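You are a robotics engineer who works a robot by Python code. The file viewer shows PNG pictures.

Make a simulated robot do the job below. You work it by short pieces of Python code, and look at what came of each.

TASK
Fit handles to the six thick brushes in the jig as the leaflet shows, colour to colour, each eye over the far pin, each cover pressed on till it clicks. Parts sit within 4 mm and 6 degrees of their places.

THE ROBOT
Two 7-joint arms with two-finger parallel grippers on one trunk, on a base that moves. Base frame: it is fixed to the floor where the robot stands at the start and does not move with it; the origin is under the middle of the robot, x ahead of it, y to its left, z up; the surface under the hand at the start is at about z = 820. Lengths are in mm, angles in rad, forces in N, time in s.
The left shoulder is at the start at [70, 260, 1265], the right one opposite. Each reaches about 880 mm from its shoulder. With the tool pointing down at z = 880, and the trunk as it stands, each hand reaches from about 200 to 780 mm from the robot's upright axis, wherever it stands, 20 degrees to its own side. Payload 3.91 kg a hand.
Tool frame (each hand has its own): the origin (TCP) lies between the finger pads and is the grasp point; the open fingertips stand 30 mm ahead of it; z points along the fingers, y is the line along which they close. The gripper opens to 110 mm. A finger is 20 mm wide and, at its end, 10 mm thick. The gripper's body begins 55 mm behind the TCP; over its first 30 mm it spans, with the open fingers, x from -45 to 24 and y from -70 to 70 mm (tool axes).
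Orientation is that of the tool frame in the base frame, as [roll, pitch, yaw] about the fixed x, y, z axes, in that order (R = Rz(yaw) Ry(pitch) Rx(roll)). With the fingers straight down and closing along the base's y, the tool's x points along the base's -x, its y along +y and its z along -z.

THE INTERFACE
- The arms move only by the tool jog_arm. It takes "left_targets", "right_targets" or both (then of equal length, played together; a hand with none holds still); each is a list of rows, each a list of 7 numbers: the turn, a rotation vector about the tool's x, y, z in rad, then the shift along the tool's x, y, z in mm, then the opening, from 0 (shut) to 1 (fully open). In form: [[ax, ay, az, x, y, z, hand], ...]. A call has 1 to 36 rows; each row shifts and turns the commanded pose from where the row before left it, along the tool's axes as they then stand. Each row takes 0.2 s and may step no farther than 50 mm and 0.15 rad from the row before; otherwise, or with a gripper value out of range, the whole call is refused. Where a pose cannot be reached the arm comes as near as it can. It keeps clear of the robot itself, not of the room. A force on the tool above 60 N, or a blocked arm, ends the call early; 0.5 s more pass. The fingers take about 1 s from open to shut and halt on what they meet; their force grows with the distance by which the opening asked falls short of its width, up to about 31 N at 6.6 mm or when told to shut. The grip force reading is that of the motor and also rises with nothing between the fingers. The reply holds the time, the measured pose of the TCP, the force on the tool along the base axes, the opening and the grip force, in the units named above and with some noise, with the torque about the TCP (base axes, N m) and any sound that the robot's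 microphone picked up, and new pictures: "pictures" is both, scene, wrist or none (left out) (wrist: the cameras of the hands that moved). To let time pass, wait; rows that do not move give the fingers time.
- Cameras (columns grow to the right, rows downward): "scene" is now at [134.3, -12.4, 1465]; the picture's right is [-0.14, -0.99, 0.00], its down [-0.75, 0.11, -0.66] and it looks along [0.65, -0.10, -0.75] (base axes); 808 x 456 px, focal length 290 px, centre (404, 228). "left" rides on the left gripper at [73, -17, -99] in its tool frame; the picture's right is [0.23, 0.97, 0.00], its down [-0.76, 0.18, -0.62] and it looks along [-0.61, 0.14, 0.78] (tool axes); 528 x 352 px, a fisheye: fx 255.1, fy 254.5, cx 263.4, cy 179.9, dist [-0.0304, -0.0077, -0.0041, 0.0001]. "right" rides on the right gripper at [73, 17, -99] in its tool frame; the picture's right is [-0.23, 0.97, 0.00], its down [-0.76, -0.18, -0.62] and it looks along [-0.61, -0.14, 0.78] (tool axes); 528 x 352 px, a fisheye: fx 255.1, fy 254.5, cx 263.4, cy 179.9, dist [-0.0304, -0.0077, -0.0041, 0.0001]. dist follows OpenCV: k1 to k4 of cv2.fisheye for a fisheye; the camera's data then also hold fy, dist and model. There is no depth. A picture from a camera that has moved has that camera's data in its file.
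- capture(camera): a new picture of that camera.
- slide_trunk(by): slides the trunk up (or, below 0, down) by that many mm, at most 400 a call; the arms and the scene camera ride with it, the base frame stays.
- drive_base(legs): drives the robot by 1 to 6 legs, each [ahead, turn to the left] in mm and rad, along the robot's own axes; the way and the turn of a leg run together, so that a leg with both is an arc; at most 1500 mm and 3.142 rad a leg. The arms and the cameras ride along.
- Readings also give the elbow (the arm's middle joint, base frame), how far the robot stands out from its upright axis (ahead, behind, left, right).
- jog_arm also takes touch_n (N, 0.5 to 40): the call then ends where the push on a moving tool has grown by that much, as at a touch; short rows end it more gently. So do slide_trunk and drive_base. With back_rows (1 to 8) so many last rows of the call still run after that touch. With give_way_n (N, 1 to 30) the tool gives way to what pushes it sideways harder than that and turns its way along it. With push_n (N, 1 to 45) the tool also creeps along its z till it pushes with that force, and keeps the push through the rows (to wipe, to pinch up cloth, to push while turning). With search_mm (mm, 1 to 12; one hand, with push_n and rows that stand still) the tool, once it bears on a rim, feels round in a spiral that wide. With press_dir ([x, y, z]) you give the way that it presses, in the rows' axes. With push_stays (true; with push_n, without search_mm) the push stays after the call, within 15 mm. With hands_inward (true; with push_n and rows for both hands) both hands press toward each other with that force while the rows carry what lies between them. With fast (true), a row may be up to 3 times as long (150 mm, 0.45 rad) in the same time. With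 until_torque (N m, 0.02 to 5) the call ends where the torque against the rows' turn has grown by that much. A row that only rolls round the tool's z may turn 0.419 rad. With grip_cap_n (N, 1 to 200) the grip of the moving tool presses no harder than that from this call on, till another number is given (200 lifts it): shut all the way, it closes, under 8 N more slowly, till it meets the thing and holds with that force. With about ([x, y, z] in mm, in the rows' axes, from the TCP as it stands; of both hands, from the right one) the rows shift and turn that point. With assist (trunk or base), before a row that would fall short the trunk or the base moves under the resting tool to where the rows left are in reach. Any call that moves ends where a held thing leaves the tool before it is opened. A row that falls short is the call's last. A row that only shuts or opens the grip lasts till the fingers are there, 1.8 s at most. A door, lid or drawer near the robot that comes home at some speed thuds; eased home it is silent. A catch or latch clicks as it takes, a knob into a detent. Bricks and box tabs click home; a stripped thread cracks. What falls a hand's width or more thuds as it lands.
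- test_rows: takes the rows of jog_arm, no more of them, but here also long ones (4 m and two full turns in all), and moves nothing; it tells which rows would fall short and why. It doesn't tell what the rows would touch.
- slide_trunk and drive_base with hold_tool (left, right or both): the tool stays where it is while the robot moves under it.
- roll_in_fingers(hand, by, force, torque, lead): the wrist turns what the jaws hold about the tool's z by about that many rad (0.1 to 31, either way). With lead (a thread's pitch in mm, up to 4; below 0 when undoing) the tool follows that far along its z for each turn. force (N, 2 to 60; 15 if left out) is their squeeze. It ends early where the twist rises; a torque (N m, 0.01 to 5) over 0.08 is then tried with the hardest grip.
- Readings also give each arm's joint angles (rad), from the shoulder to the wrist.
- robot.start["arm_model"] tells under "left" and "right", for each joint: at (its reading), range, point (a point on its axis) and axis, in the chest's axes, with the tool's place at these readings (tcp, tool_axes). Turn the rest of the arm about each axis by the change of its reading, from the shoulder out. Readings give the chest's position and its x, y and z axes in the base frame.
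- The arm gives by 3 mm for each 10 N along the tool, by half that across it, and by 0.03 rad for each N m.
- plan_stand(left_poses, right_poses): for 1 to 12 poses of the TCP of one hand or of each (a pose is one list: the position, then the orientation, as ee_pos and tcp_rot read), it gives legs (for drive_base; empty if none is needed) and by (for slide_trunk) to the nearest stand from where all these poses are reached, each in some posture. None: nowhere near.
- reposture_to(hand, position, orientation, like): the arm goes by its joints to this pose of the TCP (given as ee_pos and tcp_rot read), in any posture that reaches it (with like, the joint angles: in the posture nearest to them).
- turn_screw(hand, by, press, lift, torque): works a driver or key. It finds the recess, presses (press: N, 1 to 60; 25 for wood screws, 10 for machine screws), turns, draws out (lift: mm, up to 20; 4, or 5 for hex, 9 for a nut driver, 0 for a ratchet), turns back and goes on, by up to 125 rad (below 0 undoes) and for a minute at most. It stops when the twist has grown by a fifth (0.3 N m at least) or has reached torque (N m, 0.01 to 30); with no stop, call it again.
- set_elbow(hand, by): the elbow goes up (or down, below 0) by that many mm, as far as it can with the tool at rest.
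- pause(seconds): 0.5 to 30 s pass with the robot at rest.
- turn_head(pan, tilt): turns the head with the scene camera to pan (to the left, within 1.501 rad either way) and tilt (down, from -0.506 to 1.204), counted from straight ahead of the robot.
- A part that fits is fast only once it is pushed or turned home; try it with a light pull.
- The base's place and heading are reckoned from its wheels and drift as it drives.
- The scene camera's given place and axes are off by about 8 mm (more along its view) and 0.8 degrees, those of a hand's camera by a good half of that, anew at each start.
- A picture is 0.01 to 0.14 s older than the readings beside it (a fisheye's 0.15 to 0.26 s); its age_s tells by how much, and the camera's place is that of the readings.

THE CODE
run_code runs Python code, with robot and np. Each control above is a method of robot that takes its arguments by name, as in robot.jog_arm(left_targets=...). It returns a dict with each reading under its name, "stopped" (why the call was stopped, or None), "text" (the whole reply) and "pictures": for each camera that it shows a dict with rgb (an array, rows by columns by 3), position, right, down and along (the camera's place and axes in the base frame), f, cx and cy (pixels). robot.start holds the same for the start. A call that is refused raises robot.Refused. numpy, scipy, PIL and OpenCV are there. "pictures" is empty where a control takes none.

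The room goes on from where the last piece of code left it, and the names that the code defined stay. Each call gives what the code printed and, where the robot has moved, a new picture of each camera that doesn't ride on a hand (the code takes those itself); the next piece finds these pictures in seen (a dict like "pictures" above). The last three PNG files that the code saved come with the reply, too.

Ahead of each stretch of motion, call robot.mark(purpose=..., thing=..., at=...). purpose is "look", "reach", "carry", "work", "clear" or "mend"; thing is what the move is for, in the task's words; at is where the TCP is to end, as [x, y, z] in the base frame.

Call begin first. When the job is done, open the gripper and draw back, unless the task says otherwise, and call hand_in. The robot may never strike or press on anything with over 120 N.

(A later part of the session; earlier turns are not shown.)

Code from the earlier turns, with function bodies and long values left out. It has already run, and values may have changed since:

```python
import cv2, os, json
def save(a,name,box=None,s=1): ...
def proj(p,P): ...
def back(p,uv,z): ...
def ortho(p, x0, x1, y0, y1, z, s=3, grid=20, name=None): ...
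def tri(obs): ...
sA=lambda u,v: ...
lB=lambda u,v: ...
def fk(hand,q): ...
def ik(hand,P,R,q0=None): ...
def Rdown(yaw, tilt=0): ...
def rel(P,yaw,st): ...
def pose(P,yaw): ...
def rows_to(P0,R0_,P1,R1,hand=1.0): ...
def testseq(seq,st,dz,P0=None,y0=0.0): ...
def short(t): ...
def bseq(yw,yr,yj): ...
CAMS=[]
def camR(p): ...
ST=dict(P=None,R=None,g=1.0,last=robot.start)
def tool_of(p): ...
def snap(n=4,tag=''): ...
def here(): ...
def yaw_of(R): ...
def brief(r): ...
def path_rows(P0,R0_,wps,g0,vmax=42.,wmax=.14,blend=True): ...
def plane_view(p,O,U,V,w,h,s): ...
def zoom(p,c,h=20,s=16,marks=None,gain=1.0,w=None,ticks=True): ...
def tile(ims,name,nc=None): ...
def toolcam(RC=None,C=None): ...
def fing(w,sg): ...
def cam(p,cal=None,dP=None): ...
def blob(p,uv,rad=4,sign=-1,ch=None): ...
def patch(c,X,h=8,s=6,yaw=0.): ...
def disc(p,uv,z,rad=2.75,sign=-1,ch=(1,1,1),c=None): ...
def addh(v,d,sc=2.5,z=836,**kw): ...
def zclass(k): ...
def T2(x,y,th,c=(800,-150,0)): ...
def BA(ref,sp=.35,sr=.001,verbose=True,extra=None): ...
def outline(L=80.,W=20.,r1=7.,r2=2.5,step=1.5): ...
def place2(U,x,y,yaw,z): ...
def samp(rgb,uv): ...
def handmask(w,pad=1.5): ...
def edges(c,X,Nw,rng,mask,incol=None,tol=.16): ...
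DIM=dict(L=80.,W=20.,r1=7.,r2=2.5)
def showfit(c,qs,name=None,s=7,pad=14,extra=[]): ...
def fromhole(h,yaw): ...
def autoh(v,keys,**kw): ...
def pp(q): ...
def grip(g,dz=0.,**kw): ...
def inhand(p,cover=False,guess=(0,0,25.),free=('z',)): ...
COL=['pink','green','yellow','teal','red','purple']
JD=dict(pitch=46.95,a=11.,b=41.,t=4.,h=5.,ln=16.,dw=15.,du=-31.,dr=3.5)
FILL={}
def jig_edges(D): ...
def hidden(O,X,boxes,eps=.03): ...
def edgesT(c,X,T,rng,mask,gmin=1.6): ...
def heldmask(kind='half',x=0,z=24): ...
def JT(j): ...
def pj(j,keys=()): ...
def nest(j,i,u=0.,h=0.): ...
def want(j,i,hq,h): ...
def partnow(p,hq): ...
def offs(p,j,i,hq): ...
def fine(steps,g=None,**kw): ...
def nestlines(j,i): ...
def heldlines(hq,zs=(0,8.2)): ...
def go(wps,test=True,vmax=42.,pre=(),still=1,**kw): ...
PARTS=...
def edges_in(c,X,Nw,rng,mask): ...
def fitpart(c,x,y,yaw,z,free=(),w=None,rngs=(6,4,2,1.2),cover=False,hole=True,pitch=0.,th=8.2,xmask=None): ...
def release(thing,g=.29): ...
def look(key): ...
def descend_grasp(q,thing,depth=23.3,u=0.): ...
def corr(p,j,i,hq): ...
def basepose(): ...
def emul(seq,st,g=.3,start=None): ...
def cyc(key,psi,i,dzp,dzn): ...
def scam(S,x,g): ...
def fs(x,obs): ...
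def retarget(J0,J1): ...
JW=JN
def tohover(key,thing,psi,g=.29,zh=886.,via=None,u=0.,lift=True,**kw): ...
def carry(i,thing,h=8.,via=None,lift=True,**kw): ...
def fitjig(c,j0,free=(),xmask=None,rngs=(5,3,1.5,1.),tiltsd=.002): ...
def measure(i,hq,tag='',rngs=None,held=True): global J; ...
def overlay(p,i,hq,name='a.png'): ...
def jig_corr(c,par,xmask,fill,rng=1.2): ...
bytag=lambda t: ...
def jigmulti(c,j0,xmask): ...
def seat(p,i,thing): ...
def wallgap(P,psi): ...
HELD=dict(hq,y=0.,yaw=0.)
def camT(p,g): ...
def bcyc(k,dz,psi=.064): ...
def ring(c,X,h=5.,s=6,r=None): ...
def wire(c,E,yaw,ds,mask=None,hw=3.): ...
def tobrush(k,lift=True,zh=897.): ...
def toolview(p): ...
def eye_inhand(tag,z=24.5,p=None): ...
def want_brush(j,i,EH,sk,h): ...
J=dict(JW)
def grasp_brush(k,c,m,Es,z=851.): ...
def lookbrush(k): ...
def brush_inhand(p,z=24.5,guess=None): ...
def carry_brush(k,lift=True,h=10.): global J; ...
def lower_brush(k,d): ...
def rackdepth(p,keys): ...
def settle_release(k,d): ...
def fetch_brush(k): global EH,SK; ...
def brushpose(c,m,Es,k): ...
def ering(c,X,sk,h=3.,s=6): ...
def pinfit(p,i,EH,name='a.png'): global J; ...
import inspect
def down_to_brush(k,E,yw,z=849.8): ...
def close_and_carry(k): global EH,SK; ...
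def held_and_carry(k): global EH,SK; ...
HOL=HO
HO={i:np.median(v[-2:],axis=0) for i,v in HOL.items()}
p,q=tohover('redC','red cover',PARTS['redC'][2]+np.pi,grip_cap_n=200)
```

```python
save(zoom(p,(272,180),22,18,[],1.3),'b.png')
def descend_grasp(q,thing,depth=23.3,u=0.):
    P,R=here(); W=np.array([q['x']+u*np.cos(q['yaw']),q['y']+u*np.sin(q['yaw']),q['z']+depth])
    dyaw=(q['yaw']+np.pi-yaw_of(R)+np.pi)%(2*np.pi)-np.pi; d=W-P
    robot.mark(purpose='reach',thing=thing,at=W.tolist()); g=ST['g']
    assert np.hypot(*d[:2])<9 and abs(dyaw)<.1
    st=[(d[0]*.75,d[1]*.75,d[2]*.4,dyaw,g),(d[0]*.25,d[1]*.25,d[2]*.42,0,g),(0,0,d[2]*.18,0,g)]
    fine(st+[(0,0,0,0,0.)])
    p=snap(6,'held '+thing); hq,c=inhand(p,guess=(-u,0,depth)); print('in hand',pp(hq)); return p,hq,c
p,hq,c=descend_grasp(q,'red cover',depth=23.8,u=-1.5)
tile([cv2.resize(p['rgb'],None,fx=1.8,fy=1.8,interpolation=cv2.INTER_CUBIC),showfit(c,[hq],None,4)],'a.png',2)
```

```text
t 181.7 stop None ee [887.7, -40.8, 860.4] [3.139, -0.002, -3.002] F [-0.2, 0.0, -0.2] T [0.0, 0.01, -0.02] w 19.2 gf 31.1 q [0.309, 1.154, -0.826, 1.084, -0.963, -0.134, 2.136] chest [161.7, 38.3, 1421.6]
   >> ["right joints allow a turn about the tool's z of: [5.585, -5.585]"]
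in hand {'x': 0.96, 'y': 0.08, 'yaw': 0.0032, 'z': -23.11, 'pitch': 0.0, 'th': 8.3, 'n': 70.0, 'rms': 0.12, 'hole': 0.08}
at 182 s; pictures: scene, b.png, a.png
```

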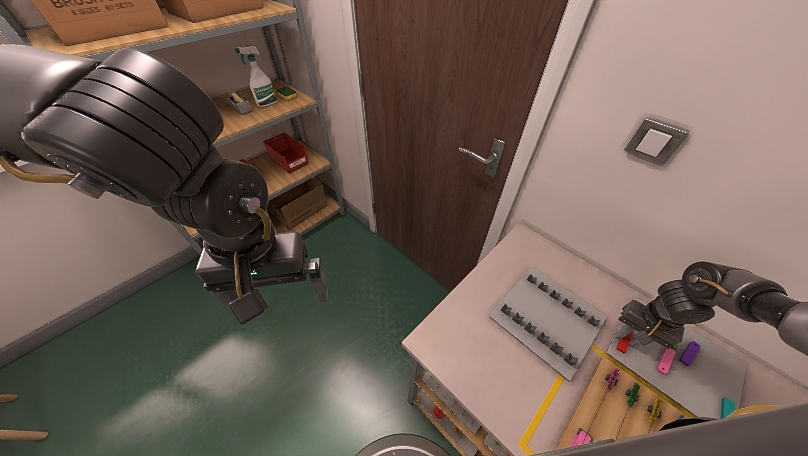

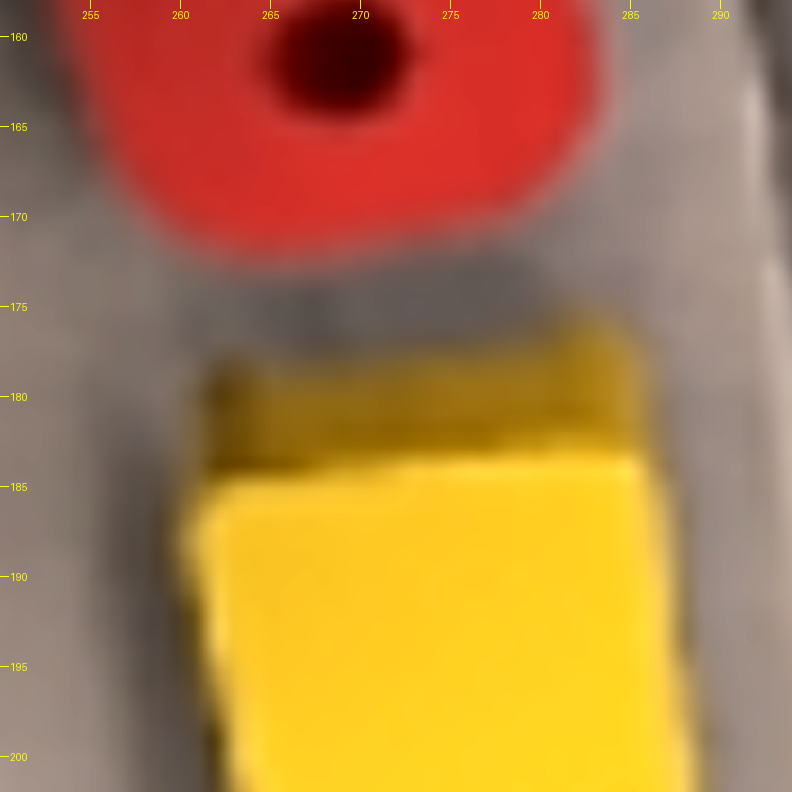

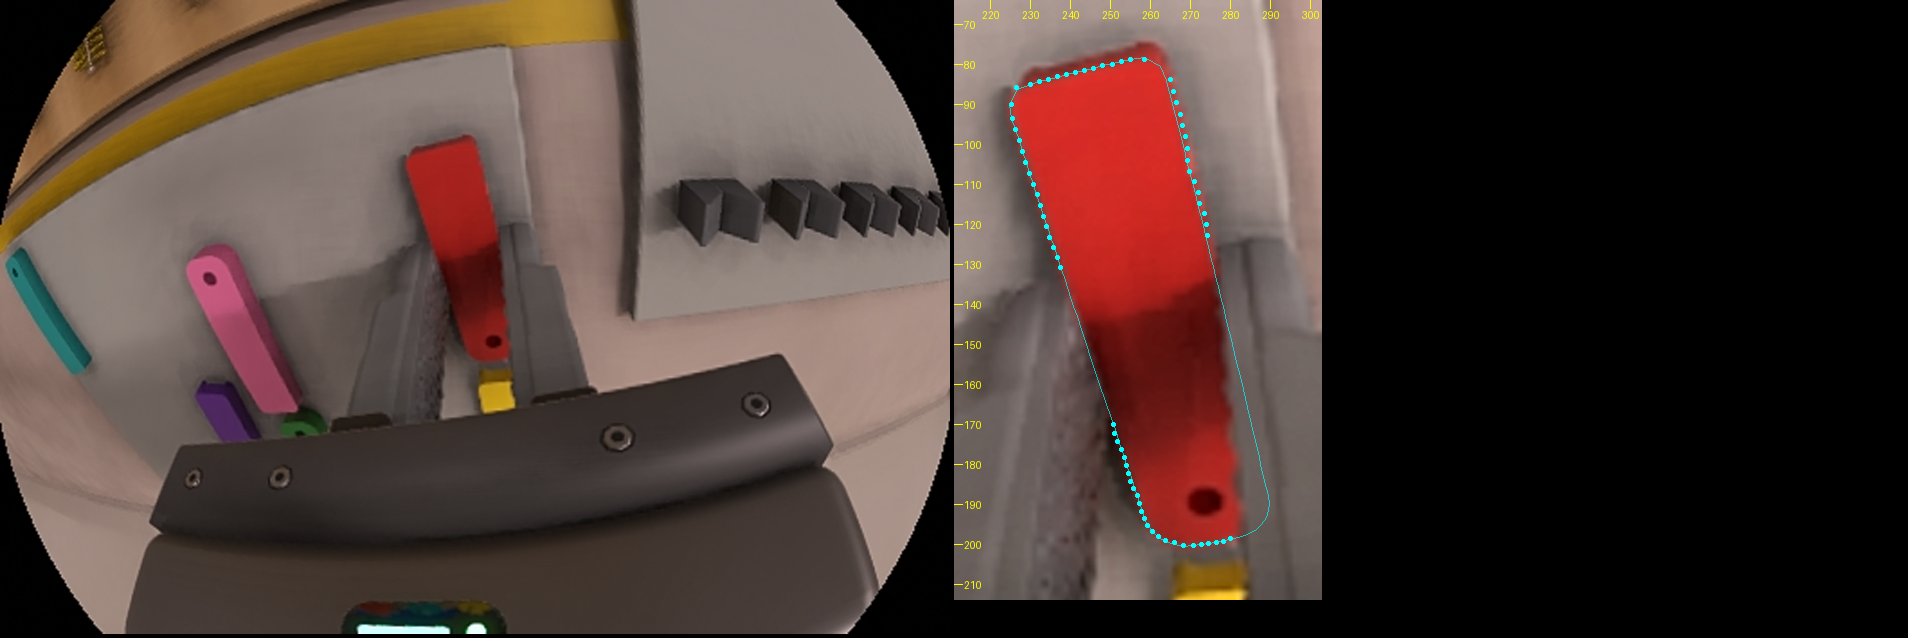

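```python
def cover_want(j,i,hq,h):
    W,yw=want(j,i,hq,8.2+h); R,t=JT(j); return W+R@np.array([HO[i][0],HO[i][1],0.]),yw+HO[i][2]*.7
def cover_carry(i,thing,h=9.,via=None,**kw):
    W,yw=cover_want(JW,i,HELD,h); P,R=here(); y0=ST['yaw']; d=(W-P)*[1,1,0]; d/=np.linalg.norm(d)
    robot.mark(purpose='carry',thing=thing,at=W.tolist())
    wp=[(P+[0,0,25],y0,0),(P+d*30+[0,0,46],y0+(yw-y0)*.02,0)]+(via or [])+[(W-d*40+[0,0,19],yw,0),(W+[0,0,7],yw,0),(W,yw,0)]
    K=[(P,y0,0)]+wp; gap=min(wallgap(np.array(A[0])*(1-t)+np.array(B[0])*t,A[1]*(1-t)+B[1]*t) for A,B in zip(K,K[1:]) for t in np.linspace(0,1,12)); print('wall gap',round(gap,1))
    assert gap>min(10,wallgap(P,y0)-1)
    return go(wp,**kw)
def cover_meas(i,tag,show=True,refit=True):
    global J
    p=snap(8,tag); c=cam(p); hq=HELD
    h2,c2=inhand(p,guess=(hq['x'],0,-hq['z']))
    J=jigmulti(c,J,heldmask(x=hq['x'],z=-hq['z']))
    d,dy=offs(p,J,i,hq); d=d-[HO[i][0],HO[i][1],8.2]; dy=dy-HO[i][2]*.7
    print('held',pp(h2)); print(pj(J,('inl',)),'cover-half',d.round(2),round(dy,4))
    if show:
        N=nest(J,i); R,t=JT(J); C=N+R@np.array([HO[i][0],HO[i][1],8.2]); U,_=outline(**DIM)
        mk=[proj(c,place2(U,C[0],C[1],J['yaw']+HO[i][2],C[2]))]+[proj(c,l) for l in nestlines(J,i)]+heldlines(hq)
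        tile([zoom(p,(255,130),85,5,mk,1.3,60),zoom(p,(255,130),85,5,[],1.3,60)],'a.png',2)
    return p,d,dy,h2
HELD=dict(x=hq['x'],y=0.,z=hq['z'],yaw=0.)
r=cover_carry(4,'red cover'); assert r and not r['stopped']
J=dict(JW); p,d,dy,h2=cover_meas(4,'red cover over half')
save(cv2.resize(p['rgb'],None,fx=2.4,fy=2.4,interpolation=cv2.INTER_CUBIC),'b.png')
```

```text
wall gap 162.8
t 187.5 stop None ee [571.6, -258.9, 887.1] [3.139, 0.001, 0.061] F [0.3, 0.7, 0.1] T [0.04, 0.0, 0.0] w 19.1 gf 31.2 q [-0.543, 1.438, -1.37, 1.976, 0.391, -0.49, -0.853] chest [162.0, 38.8, 1421.6]
   >> ["right joints allow a turn about the tool's z of: [3.84, -2.094]"]
   cam-derived [ 572.1 -257.2  888.2] -3.08 zaxis [-0.002  -0.0018 -1.    ] rows 27
held {'x': 0.79, 'y': 0.03, 'yaw': -0.0003, 'z': -23.35, 'pitch': 0.0, 'th': 8.3, 'n': 68.0, 'rms': 0.18, 'hole': 0.06}
{'x': 569.03, 'y': -185.5, 'z': 840.0, 'yaw': 0.0653, 'rx': -0.0005, 'ry': -0.0005, 'n': 179.0, 'rms': 0.16, 'inl': 163.0} cover-half [-0.39 -1.36  8.68] -0.0027
at 188 s; pictures: scene, a.png, b.png
```

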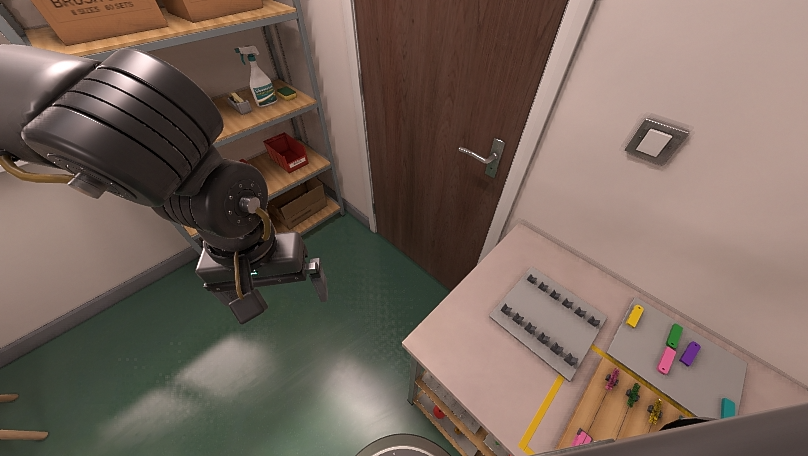

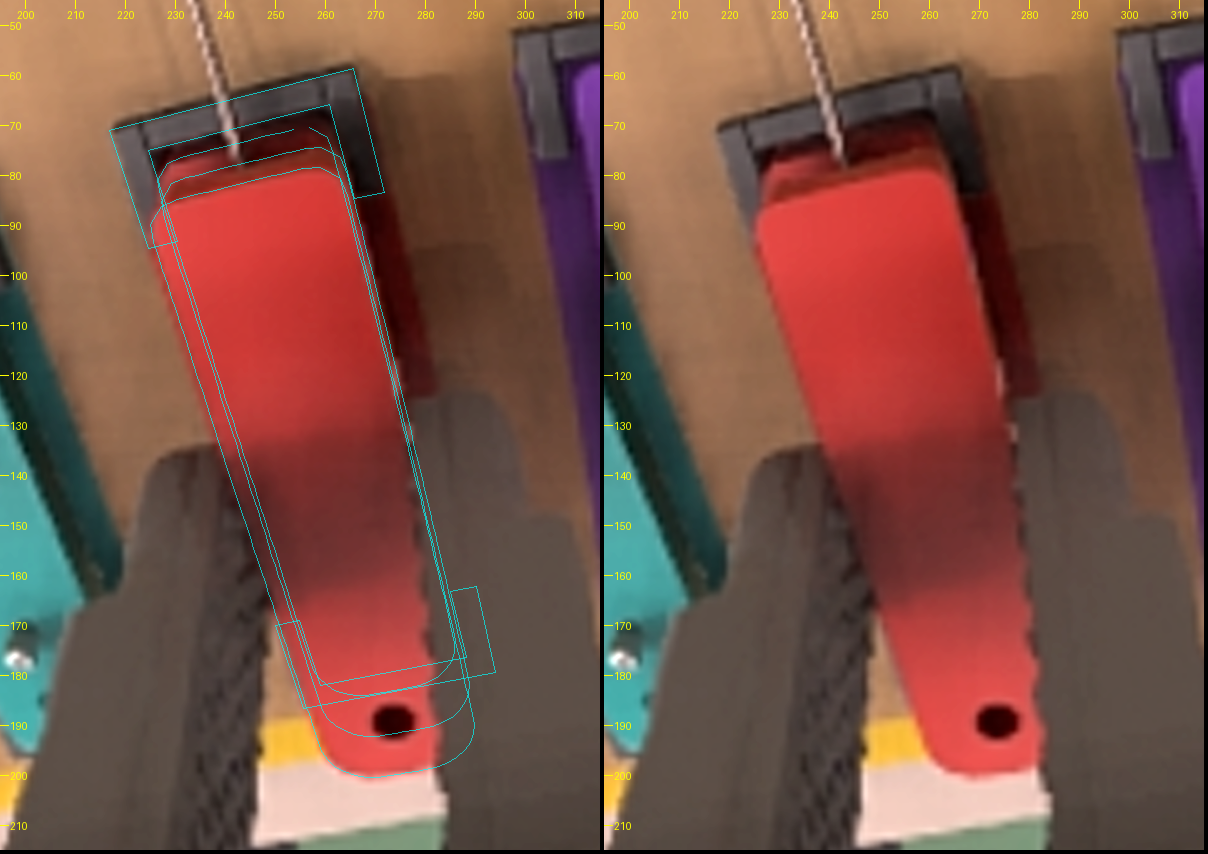

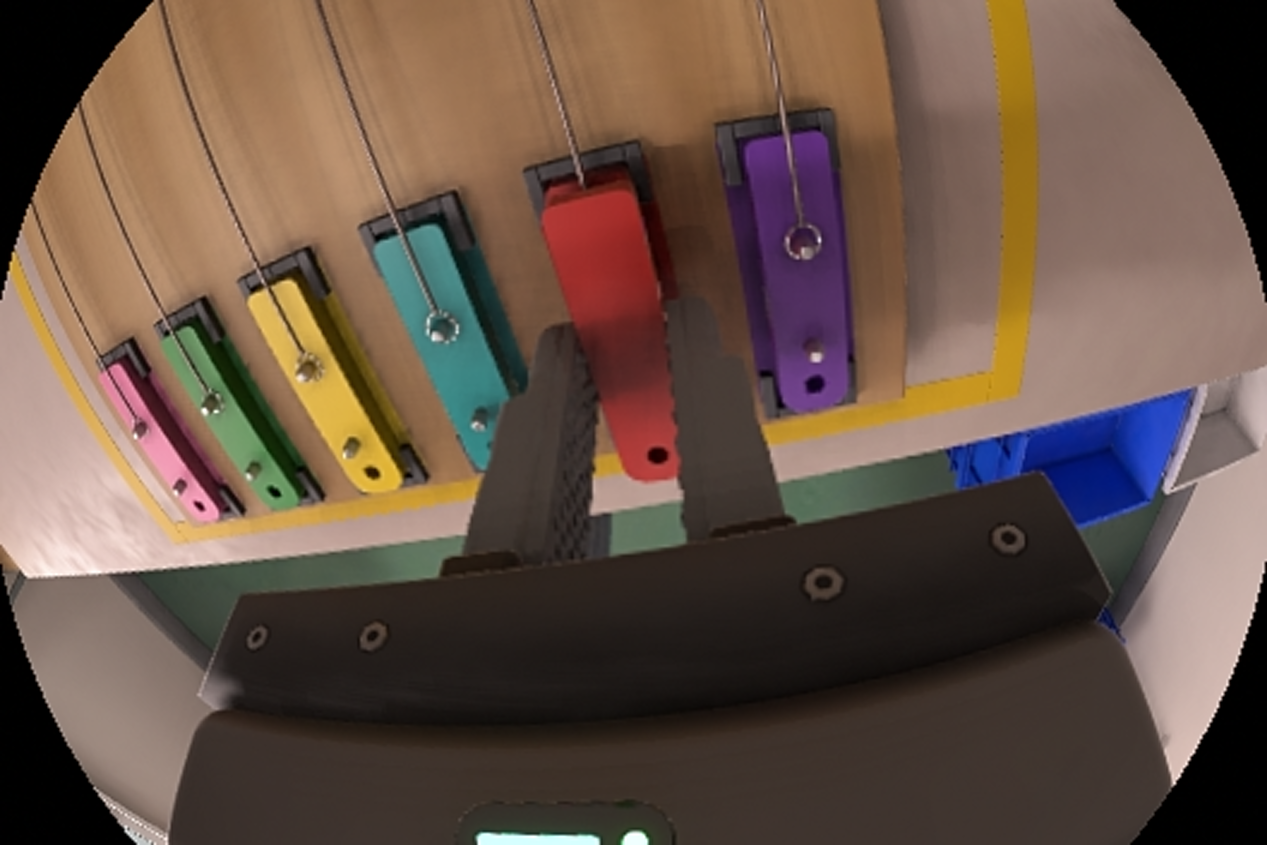

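```python
def cover_down(i,thing,d,dy):
    R,t=JT(J); w=-(R@np.array([d[0],d[1],0])); h=float(d[2])
    robot.mark(purpose='carry',thing=thing,at=(here()[0]+[w[0],w[1],-h]).tolist())
    d1=max(0,h-7.5); d2=(h+1.5-d1)/4
    fine([(w[0]*.9,w[1]*.9,-d1,-dy*.7)]+[(0,0,-d2,0)]*4,touch_n=4)
    return cover_meas(i,thing+' set on')
p,d,dy,h2=cover_down(4,'red cover',d,dy)
```

```text
t 189.1 stop stopped in row 5 (right hand): the force on the tool changed by as much as was asked; the commanded pose now lies on the row's line, as far along as the tool got ee [571.7, -257.6, 880.5] [3.141, 0.001, 0.061] F [0.0, -0.1, 0.1] T [0.05, 0.01, -0.01] w 19.1 gf 31.4 q [-0.534, 1.422, -1.363, 1.957, 0.374, -0.489, -0.846] chest [162.2, 37.9, 1421.6]
   >> ["right joints allow a turn about the tool's z of: [3.84, -2.094]", 'heard: snap', "stopped in row 5 (right hand): the force on the tool changed by as much as was asked; the commanded pose now lies on the row's line, as far along as the tool got"]
held {'x': 0.79, 'y': 0.0, 'yaw': 0.0013, 'z': -23.35, 'pitch': 0.0, 'th': 8.3, 'n': 63.0, 'rms': 0.15, 'hole': 0.08}
{'x': 569.78, 'y': -186.82, 'z': 838.52, 'yaw': 0.064, 'rx': 0.0006, 'ry': -0.0014, 'n': 175.0, 'rms': 0.17, 'inl': 161.0} cover-half [0.31 0.04 1.88] -0.0036
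at 189 s; pictures: scene, a.png
```

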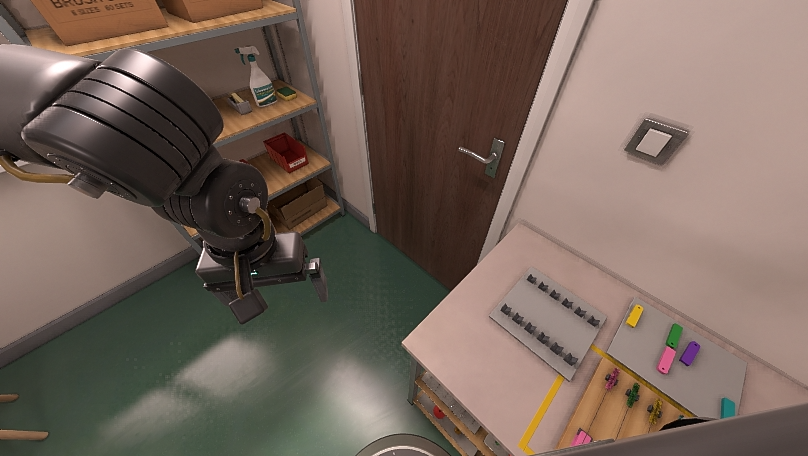

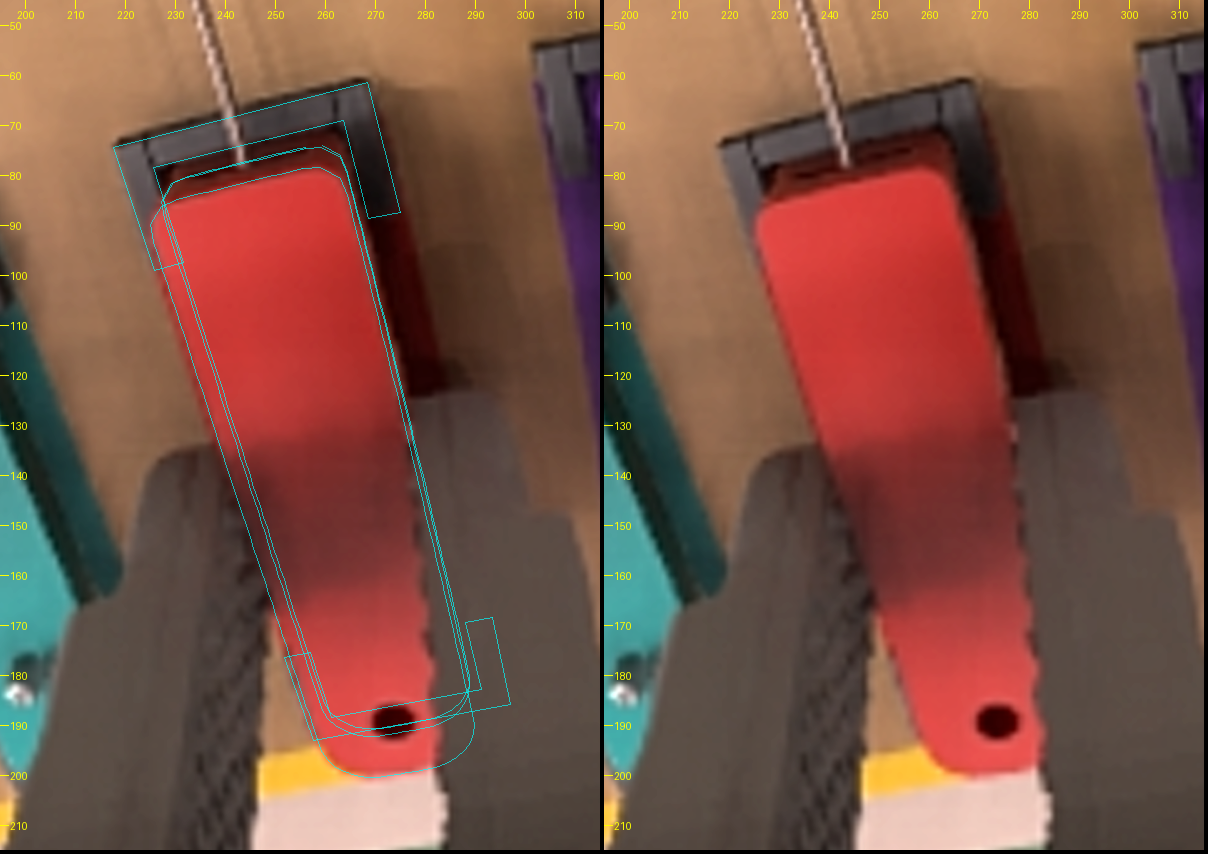

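```python
print(ST['last']['text'])
pa=[q_ for q_ in CAMS if q_['tag']=='red cover over half'][-1]; pb=[q_ for q_ in CAMS if q_['tag']=='held red cover'][-1]
tile([zoom(pb,(245,80),28,11,[],2.0),zoom(pa,(245,80),28,11,[],2.0),zoom(p,(245,80),28,11,[],2.0)],'a.png',3)
```

```text
time: 189.1
left_ee_pos: [251.7, 415.9, 1239.2]
left_tcp_rot: [3.14, 0.003, -2.14]
left_contact_force: [0.5, -0.4, -0.3]
left_wrist_torque: [-0.01, -0.04, 0.03]
left_grip_width: 109.9
left_grip_force: 0.0
left_joint angles: [1.899, 0.347, -1.627, 2.386, -1.382, 0.25, -2.656]
left_elbow: [85.1, 584.8, 1538.0]
right_ee_pos: [571.7, -257.6, 880.5]
right_tcp_rot: [3.141, 0.001, 0.061]
right_contact_force: [0.0, -0.1, 0.1]
right_wrist_torque: [0.05, 0.01, -0.01]
right_grip_width: 19.1
right_grip_force: 31.4
right_joint angles: [-0.534, 1.422, -1.363, 1.957, 0.374, -0.489, -0.846]
right_elbow: [710.9, -276.0, 1346.6]
right joints allow a turn about the tool's z of: [3.84, -2.094]
trunk travel left (down, up): [-932.0, 8.0]
robot x, y, heading: [167.9, 37.5, 0.996]
stands out: [495.0, 284.0, 428.0, 700.0]
chest position: [162.2, 37.9, 1421.6]
chest axes: [[0.5413, 0.8408, -0.0001], [-0.8408, 0.5413, 0.0007], [0.0007, -0.0003, 1.0]]
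head pan, tilt: [-0.145, 0.853]
heard: snap
stopped in row 5 (right hand): the force on the tool changed by as much as was asked; the commanded pose now lies on the row's line, as far along as the tool got
at 189 s; pictures: a.png
```

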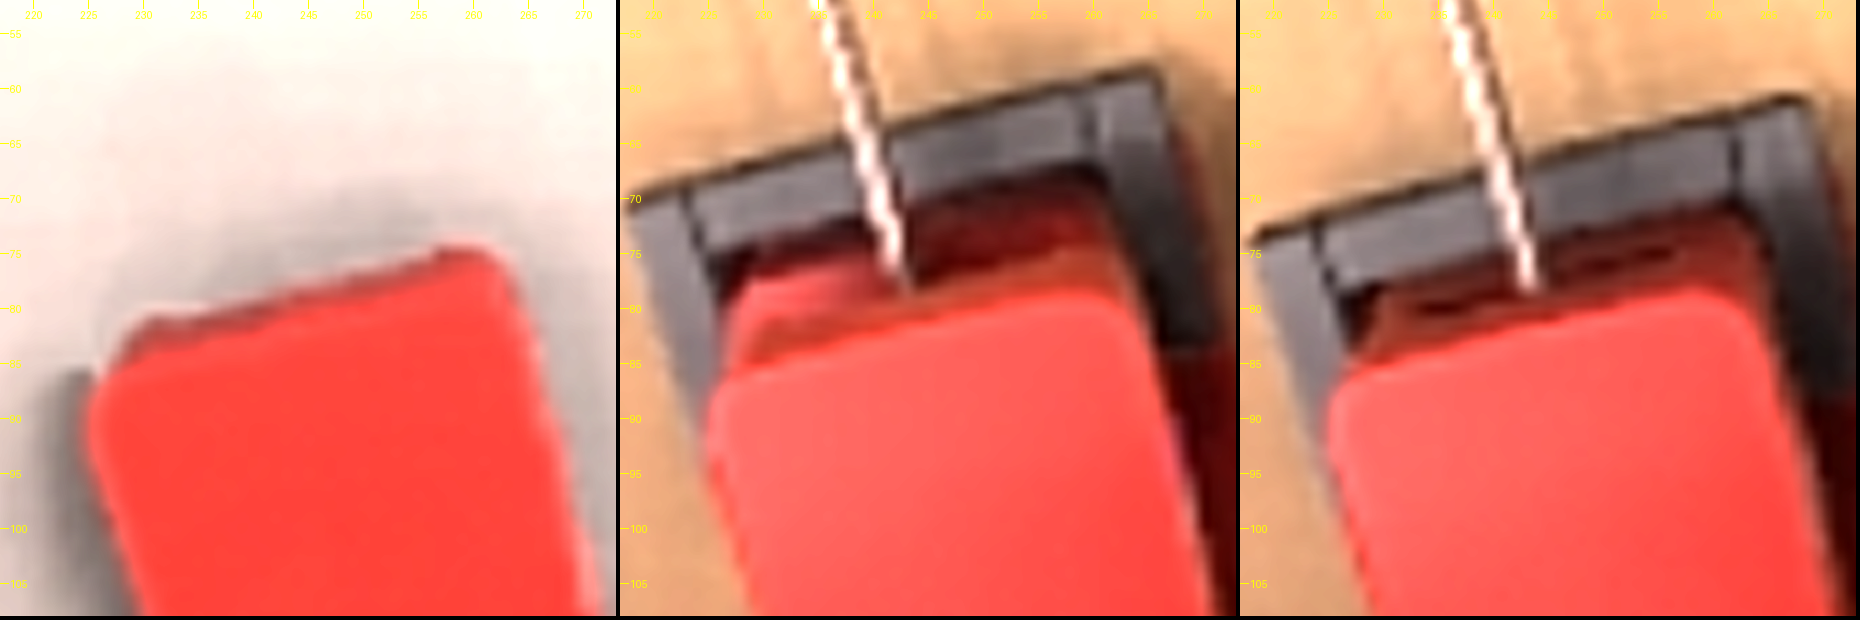

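```python
robot.mark(purpose='work',thing='red cover',at=(here()[0]-[0,0,1.5]).tolist())
r=fine([(0,0,0,0)]*5,push_n=20); print([l for l in r['text'].split('\n') if 'mean' in l])
p,d,dy,h2=cover_meas(4,'red cover pressed')
save(zoom(p,(245,80),28,11,[],2.0),'b.png')
```

```text
t 190.3 stop None ee [569.6, -257.1, 879.0] [3.14, -0.001, 0.062] F [1.1, -0.6, 20.0] T [-0.04, -0.05, -0.01] w 19.1 gf 30.8 q [-0.531, 1.419, -1.361, 1.95, 0.368, -0.49, -0.846] chest [161.3, 40.7, 1420.2]
   >> ["right joints allow a turn about the tool's z of: [3.84, -2.094]"]
['left_mean force: [0.03, -0.04, -0.07]', 'right_mean force: [0.95, -0.63, 16.14]']
held {'x': 0.81, 'y': 0.01, 'yaw': 0.0007, 'z': -23.31, 'pitch': 0.0, 'th': 8.3, 'n': 61.0, 'rms': 0.11, 'hole': 0.02}
{'x': 568.83, 'y': -186.66, 'z': 839.34, 'yaw': 0.0638, 'rx': -0.0009, 'ry': -0.0004, 'n': 178.0, 'rms': 0.16, 'inl': 166.0} cover-half [-0.23  0.43  0.89] -0.0032
at 190 s; pictures: scene, a.png, b.png
```

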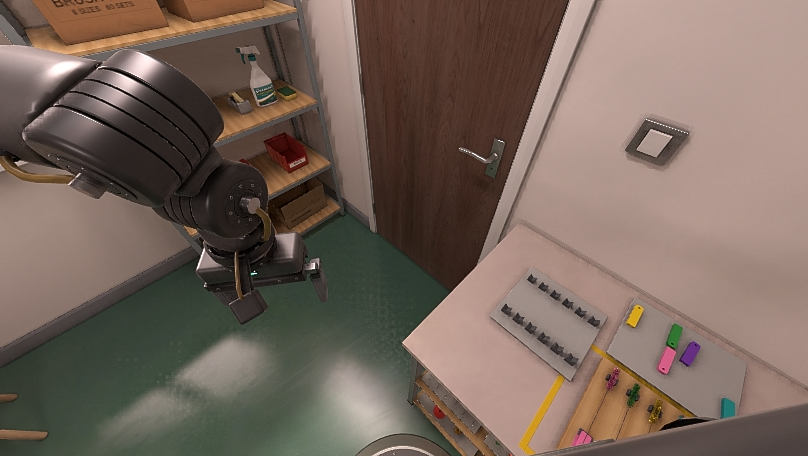

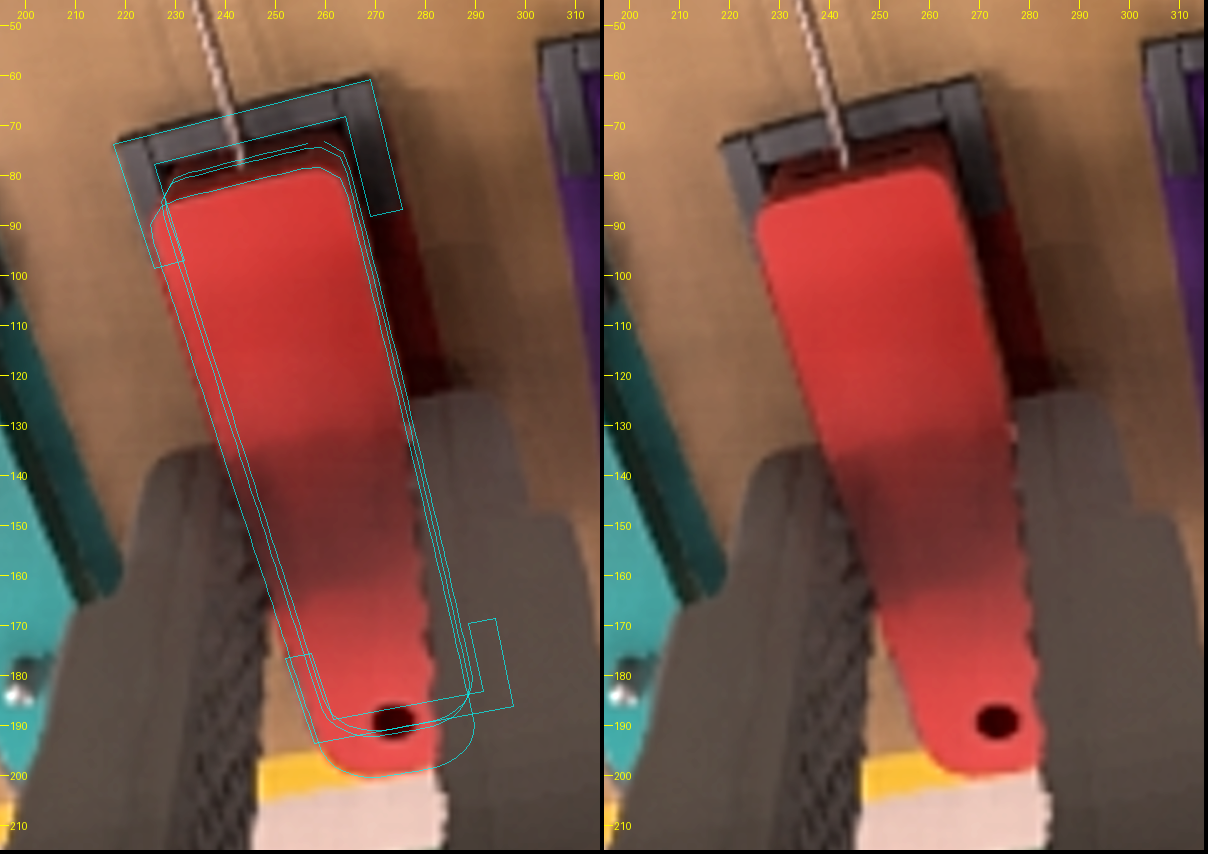

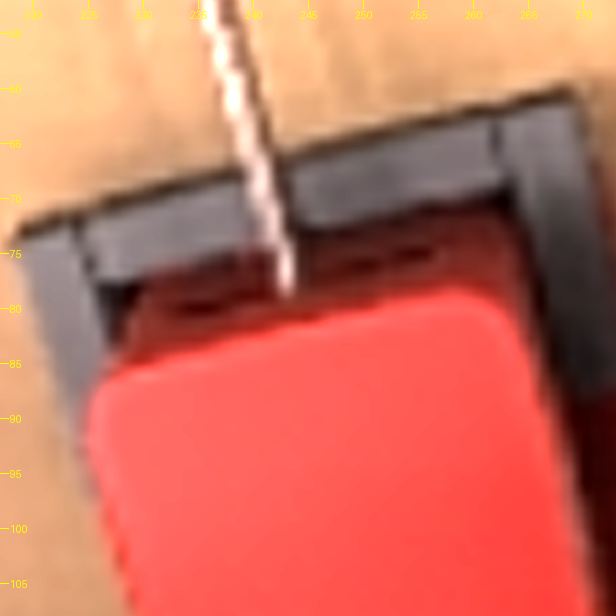

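```python
p0=p
robot.mark(purpose='work',thing='red cover',at=(here()[0]+[0,0,2.2]).tolist())
r=fine([(0,0,2.2,0),(0,0,0,0)])
p,d,dy,h2=cover_meas(4,'red cover pulled',show=False)
tile([zoom(p0,(245,80),28,11,[],2.0),zoom(p,(245,80),28,11,[],2.0)],'a.png',2)
```

```text
t 190.8 stop None ee [569.7, -257.2, 879.1] [3.142, -0.001, 0.062] F [1.2, -0.1, 15.3] T [0.02, -0.04, 0.04] w 19.1 gf 30.6 q [-0.532, 1.421, -1.363, 1.953, 0.372, -0.49, -0.848] chest [161.4, 38.2, 1422.3]
   >> ["right joints allow a turn about the tool's z of: [3.84, -2.094]"]
held {'x': 0.82, 'y': 0.01, 'yaw': -0.0, 'z': -23.3, 'pitch': 0.0, 'th': 8.3, 'n': 61.0, 'rms': 0.11, 'hole': 0.02}
{'x': 568.8, 'y': -186.66, 'z': 839.13, 'yaw': 0.0639, 'rx': -0.0006, 'ry': -0.0009, 'n': 179.0, 'rms': 0.17, 'inl': 159.0} cover-half [-0.19  0.39  1.14] -0.0033
at 191 s; pictures: scene, a.png
```

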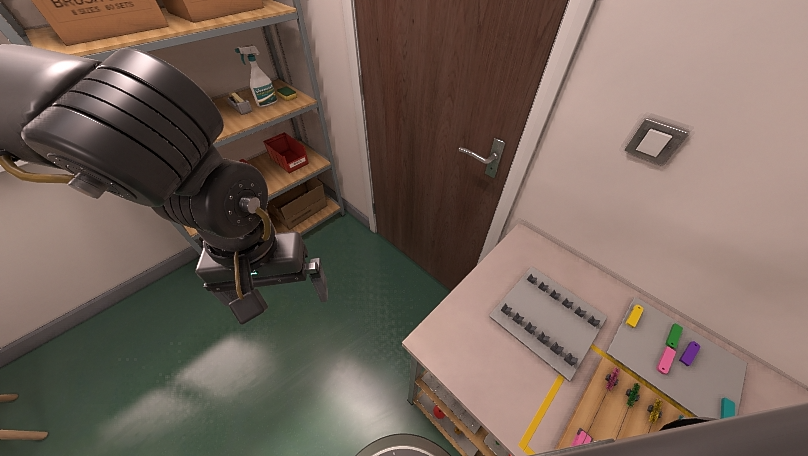

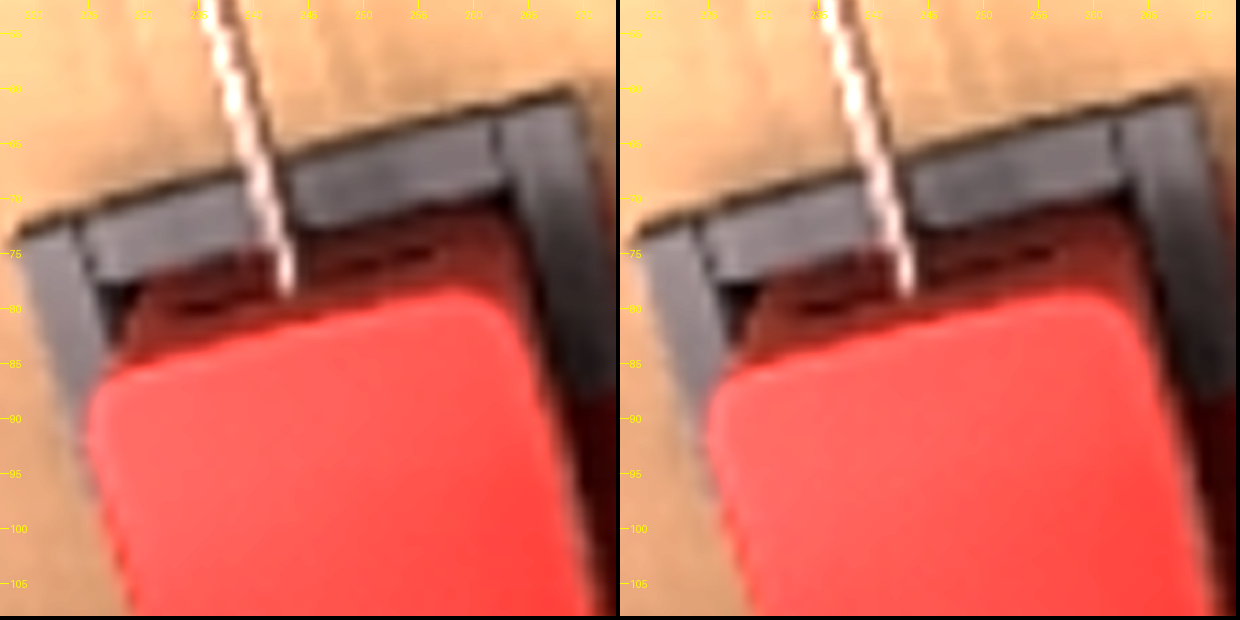

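```python
robot.mark(purpose='work',thing='red cover',at=(here()[0]+[0,0,2.2]).tolist())
r=fine([(0,0,4.5,0),(0,0,2.3,0),(0,0,0,0)])
p,d,dy,h2=cover_meas(4,'red cover pulled',show=False)
tile([zoom(p0,(245,80),28,11,[],2.0),zoom(p,(245,80),28,11,[],2.0)],'a.png',2)
```

```text
t 191.7 stop None ee [570.8, -257.2, 882.9] [3.142, 0.001, 0.062] F [0.0, -0.3, -0.1] T [-0.01, -0.02, 0.01] w 19.1 gf 31.4 q [-0.536, 1.426, -1.363, 1.962, 0.375, -0.492, -0.848] chest [162.5, 38.9, 1422.2]
   >> ["right joints allow a turn about the tool's z of: [3.84, -2.094]"]
held {'x': 0.82, 'y': 0.08, 'yaw': 0.0019, 'z': -23.3, 'pitch': 0.0, 'th': 8.3, 'n': 61.0, 'rms': 0.12, 'hole': 0.04}
{'x': 569.08, 'y': -187.27, 'z': 839.62, 'yaw': 0.0644, 'rx': -0.0007, 'ry': -0.0031, 'n': 178.0, 'rms': 0.2, 'inl': 157.0} cover-half [0.13 0.39 2.96] -0.0034
at 192 s; pictures: scene, a.png
```

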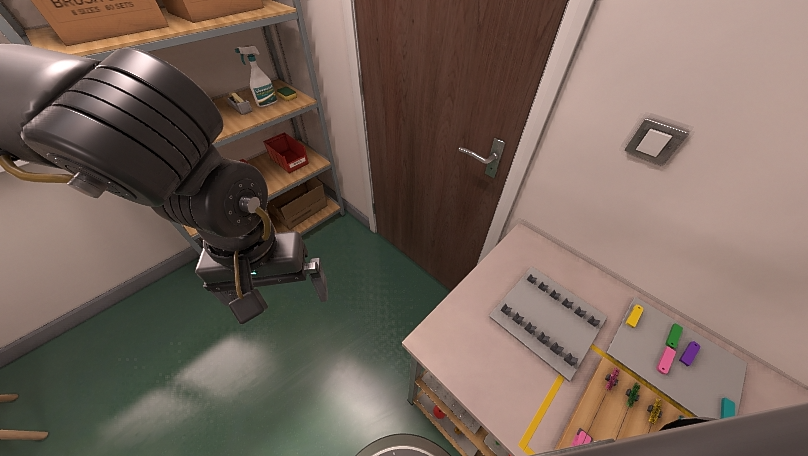

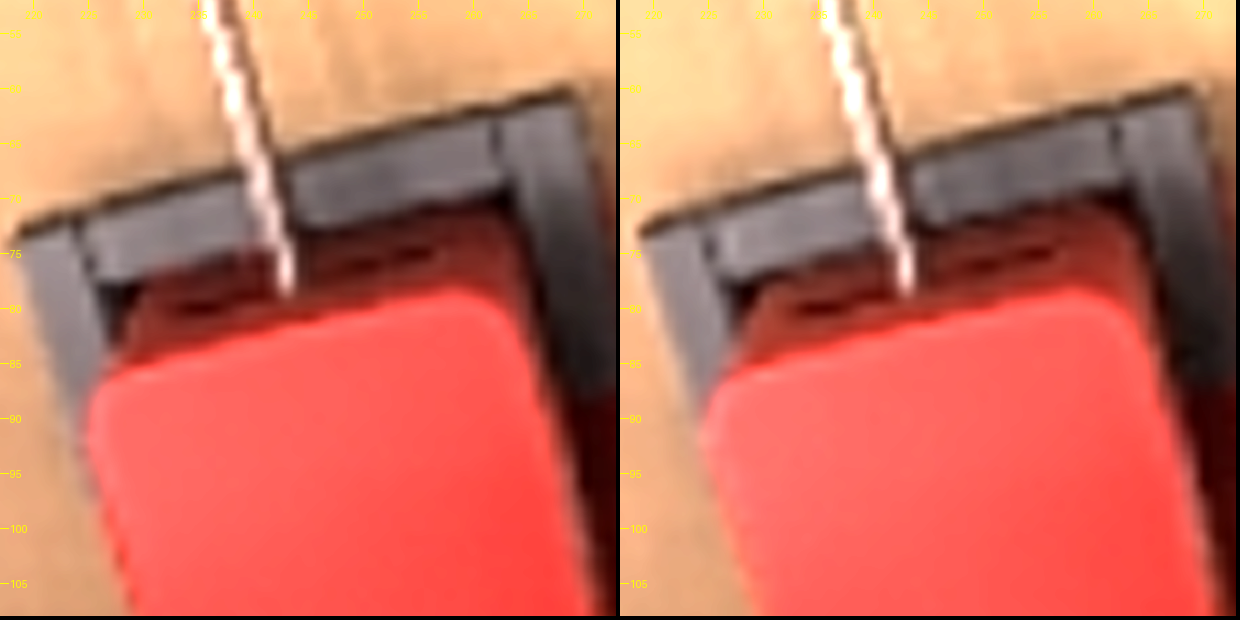

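```python
def cover_release(i,thing,down):
    robot.mark(purpose='clear',thing=thing,at=(here()[0]-[0,0,down]).tolist())
    fine(([(0,0,-down,0,0.)] if abs(down)>.2 else [])+[(0,0,0,0,.29)])
    FILL[i]=17.2
    p=snap(6,thing+' released'); c=cam(p); j=jigmulti(c,J,None); N=nest(j,i)
    f_=fitpart(c,N[0],N[1],j['yaw'],N[2]+17.2,free=('z',),rngs=(3,2,1.2,1.2)); R,t=JT(j); o=R.T@(np.array([f_['x'],f_['y'],f_['z']])-N)
    print('cover top in nest frame',o.round(2),round(f_['yaw']-j['yaw'],4),f_['n'],round(f_['rms'],2))
    tile([zoom(p,(255,130),85,5,[proj(c,f_['X'])],1.3,60),zoom(p,(245,80),28,15,[],2.0)],'a.png',2); return p
p=cover_release(4,'red cover',2.2)
```

```text
t 192.6 stop None ee [570.2, -256.4, 880.4] [3.141, 0.002, 0.07] F [0.3, 0.1, 0.0] T [-0.01, 0.0, 0.0] w 32.3 gf 0.0 q [-0.532, 1.419, -1.361, 1.955, 0.368, -0.49, -0.855] chest [163.0, 38.6, 1422.3]
   >> ["right joints allow a turn about the tool's z of: [3.84, -2.094]"]
cover top in nest frame [-0.86  0.44 17.24] 0.0029 106 0.15
at 193 s; pictures: scene, a.png
```

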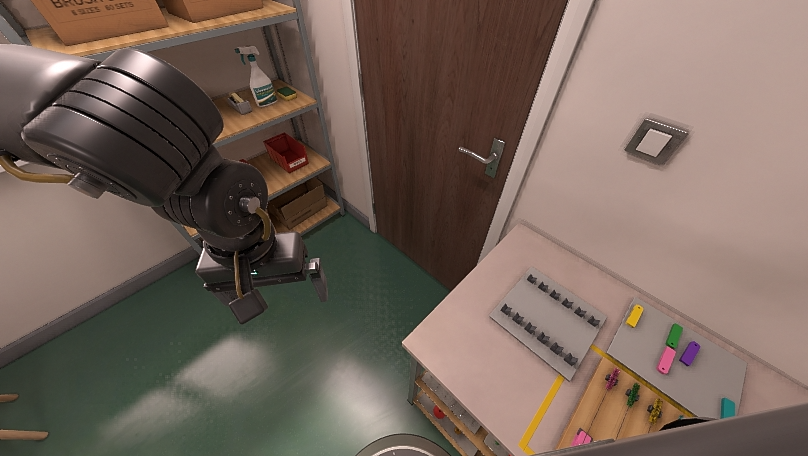

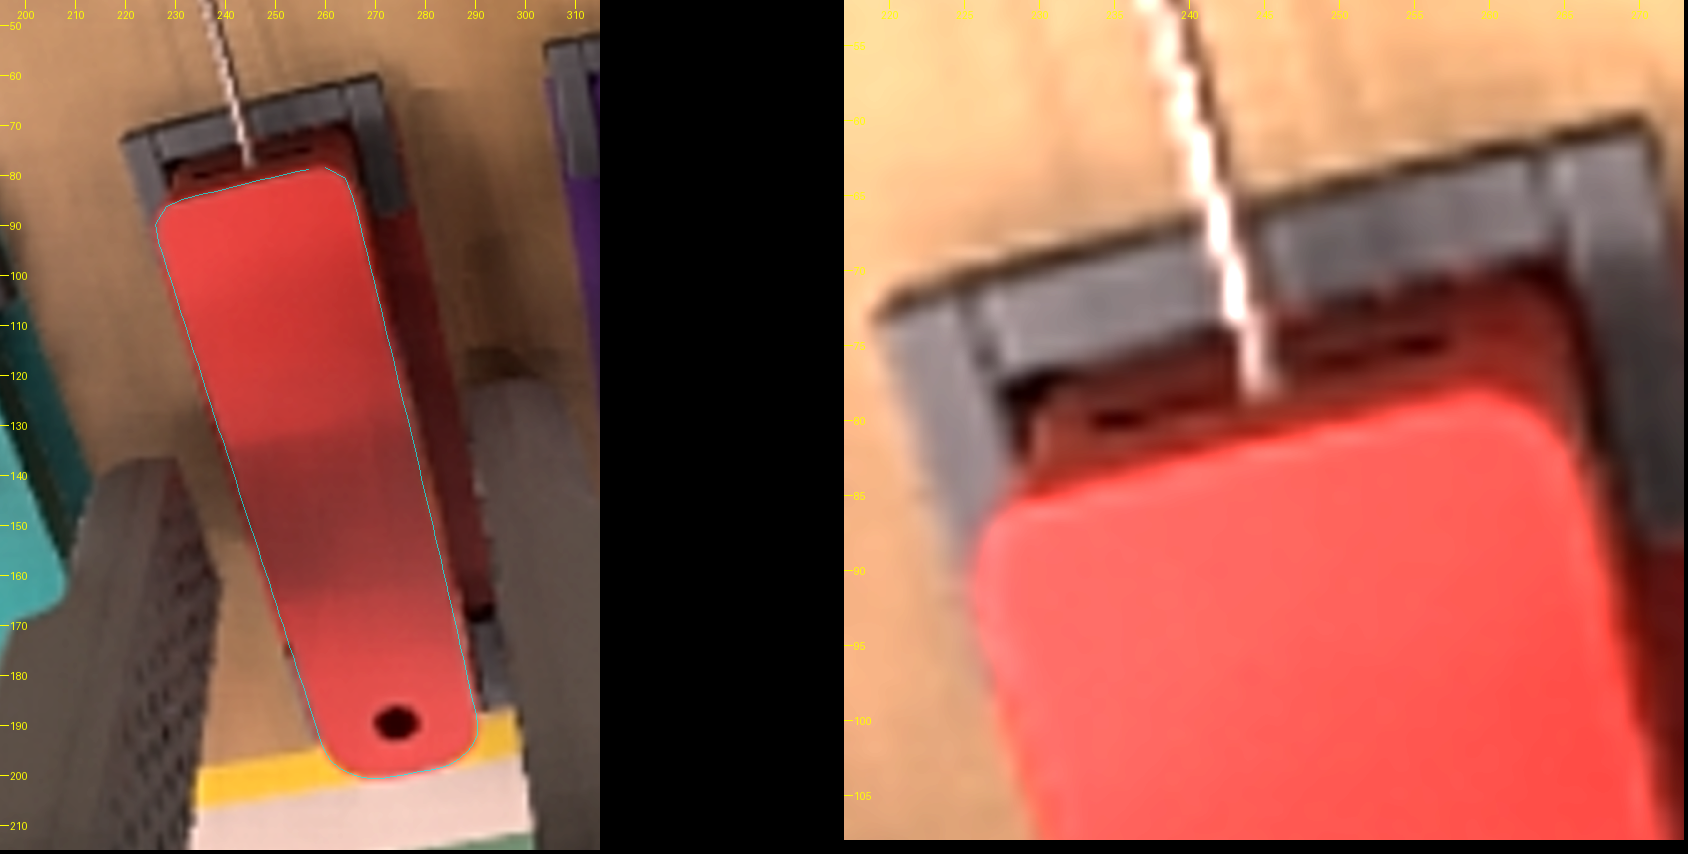

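```python
p,q=tohover('tealC','teal cover',PARTS['tealC'][2]+np.pi)
```

```text
wall gap 139.6
t 195.2 stop None ee [882.3, -273.7, 887.1] [3.142, 0.0, 0.168] F [-0.3, -0.5, 0.6] T [0.01, -0.04, 0.01] w 32.3 gf 0.0 q [-0.195, 1.44, -1.025, 1.07, -0.37, 0.34, -0.942] chest [162.3, 38.8, 1422.3]
   >> ["right joints allow a turn about the tool's z of: [6.283, -2.094]"]
   cam-derived [ 882.7 -272.2  886.5] -2.9742 zaxis [-1.e-04  3.e-04 -1.e+00] rows 11
tealC {'x': 884.0, 'y': -270.0, 'yaw': 0.1722, 'z': 836.36, 'pitch': 0.0, 'th': 8.2, 'n': 123.0, 'rms': 0.09, 'hole': 0.06}
at 195 s; pictures: scene, a.png
```

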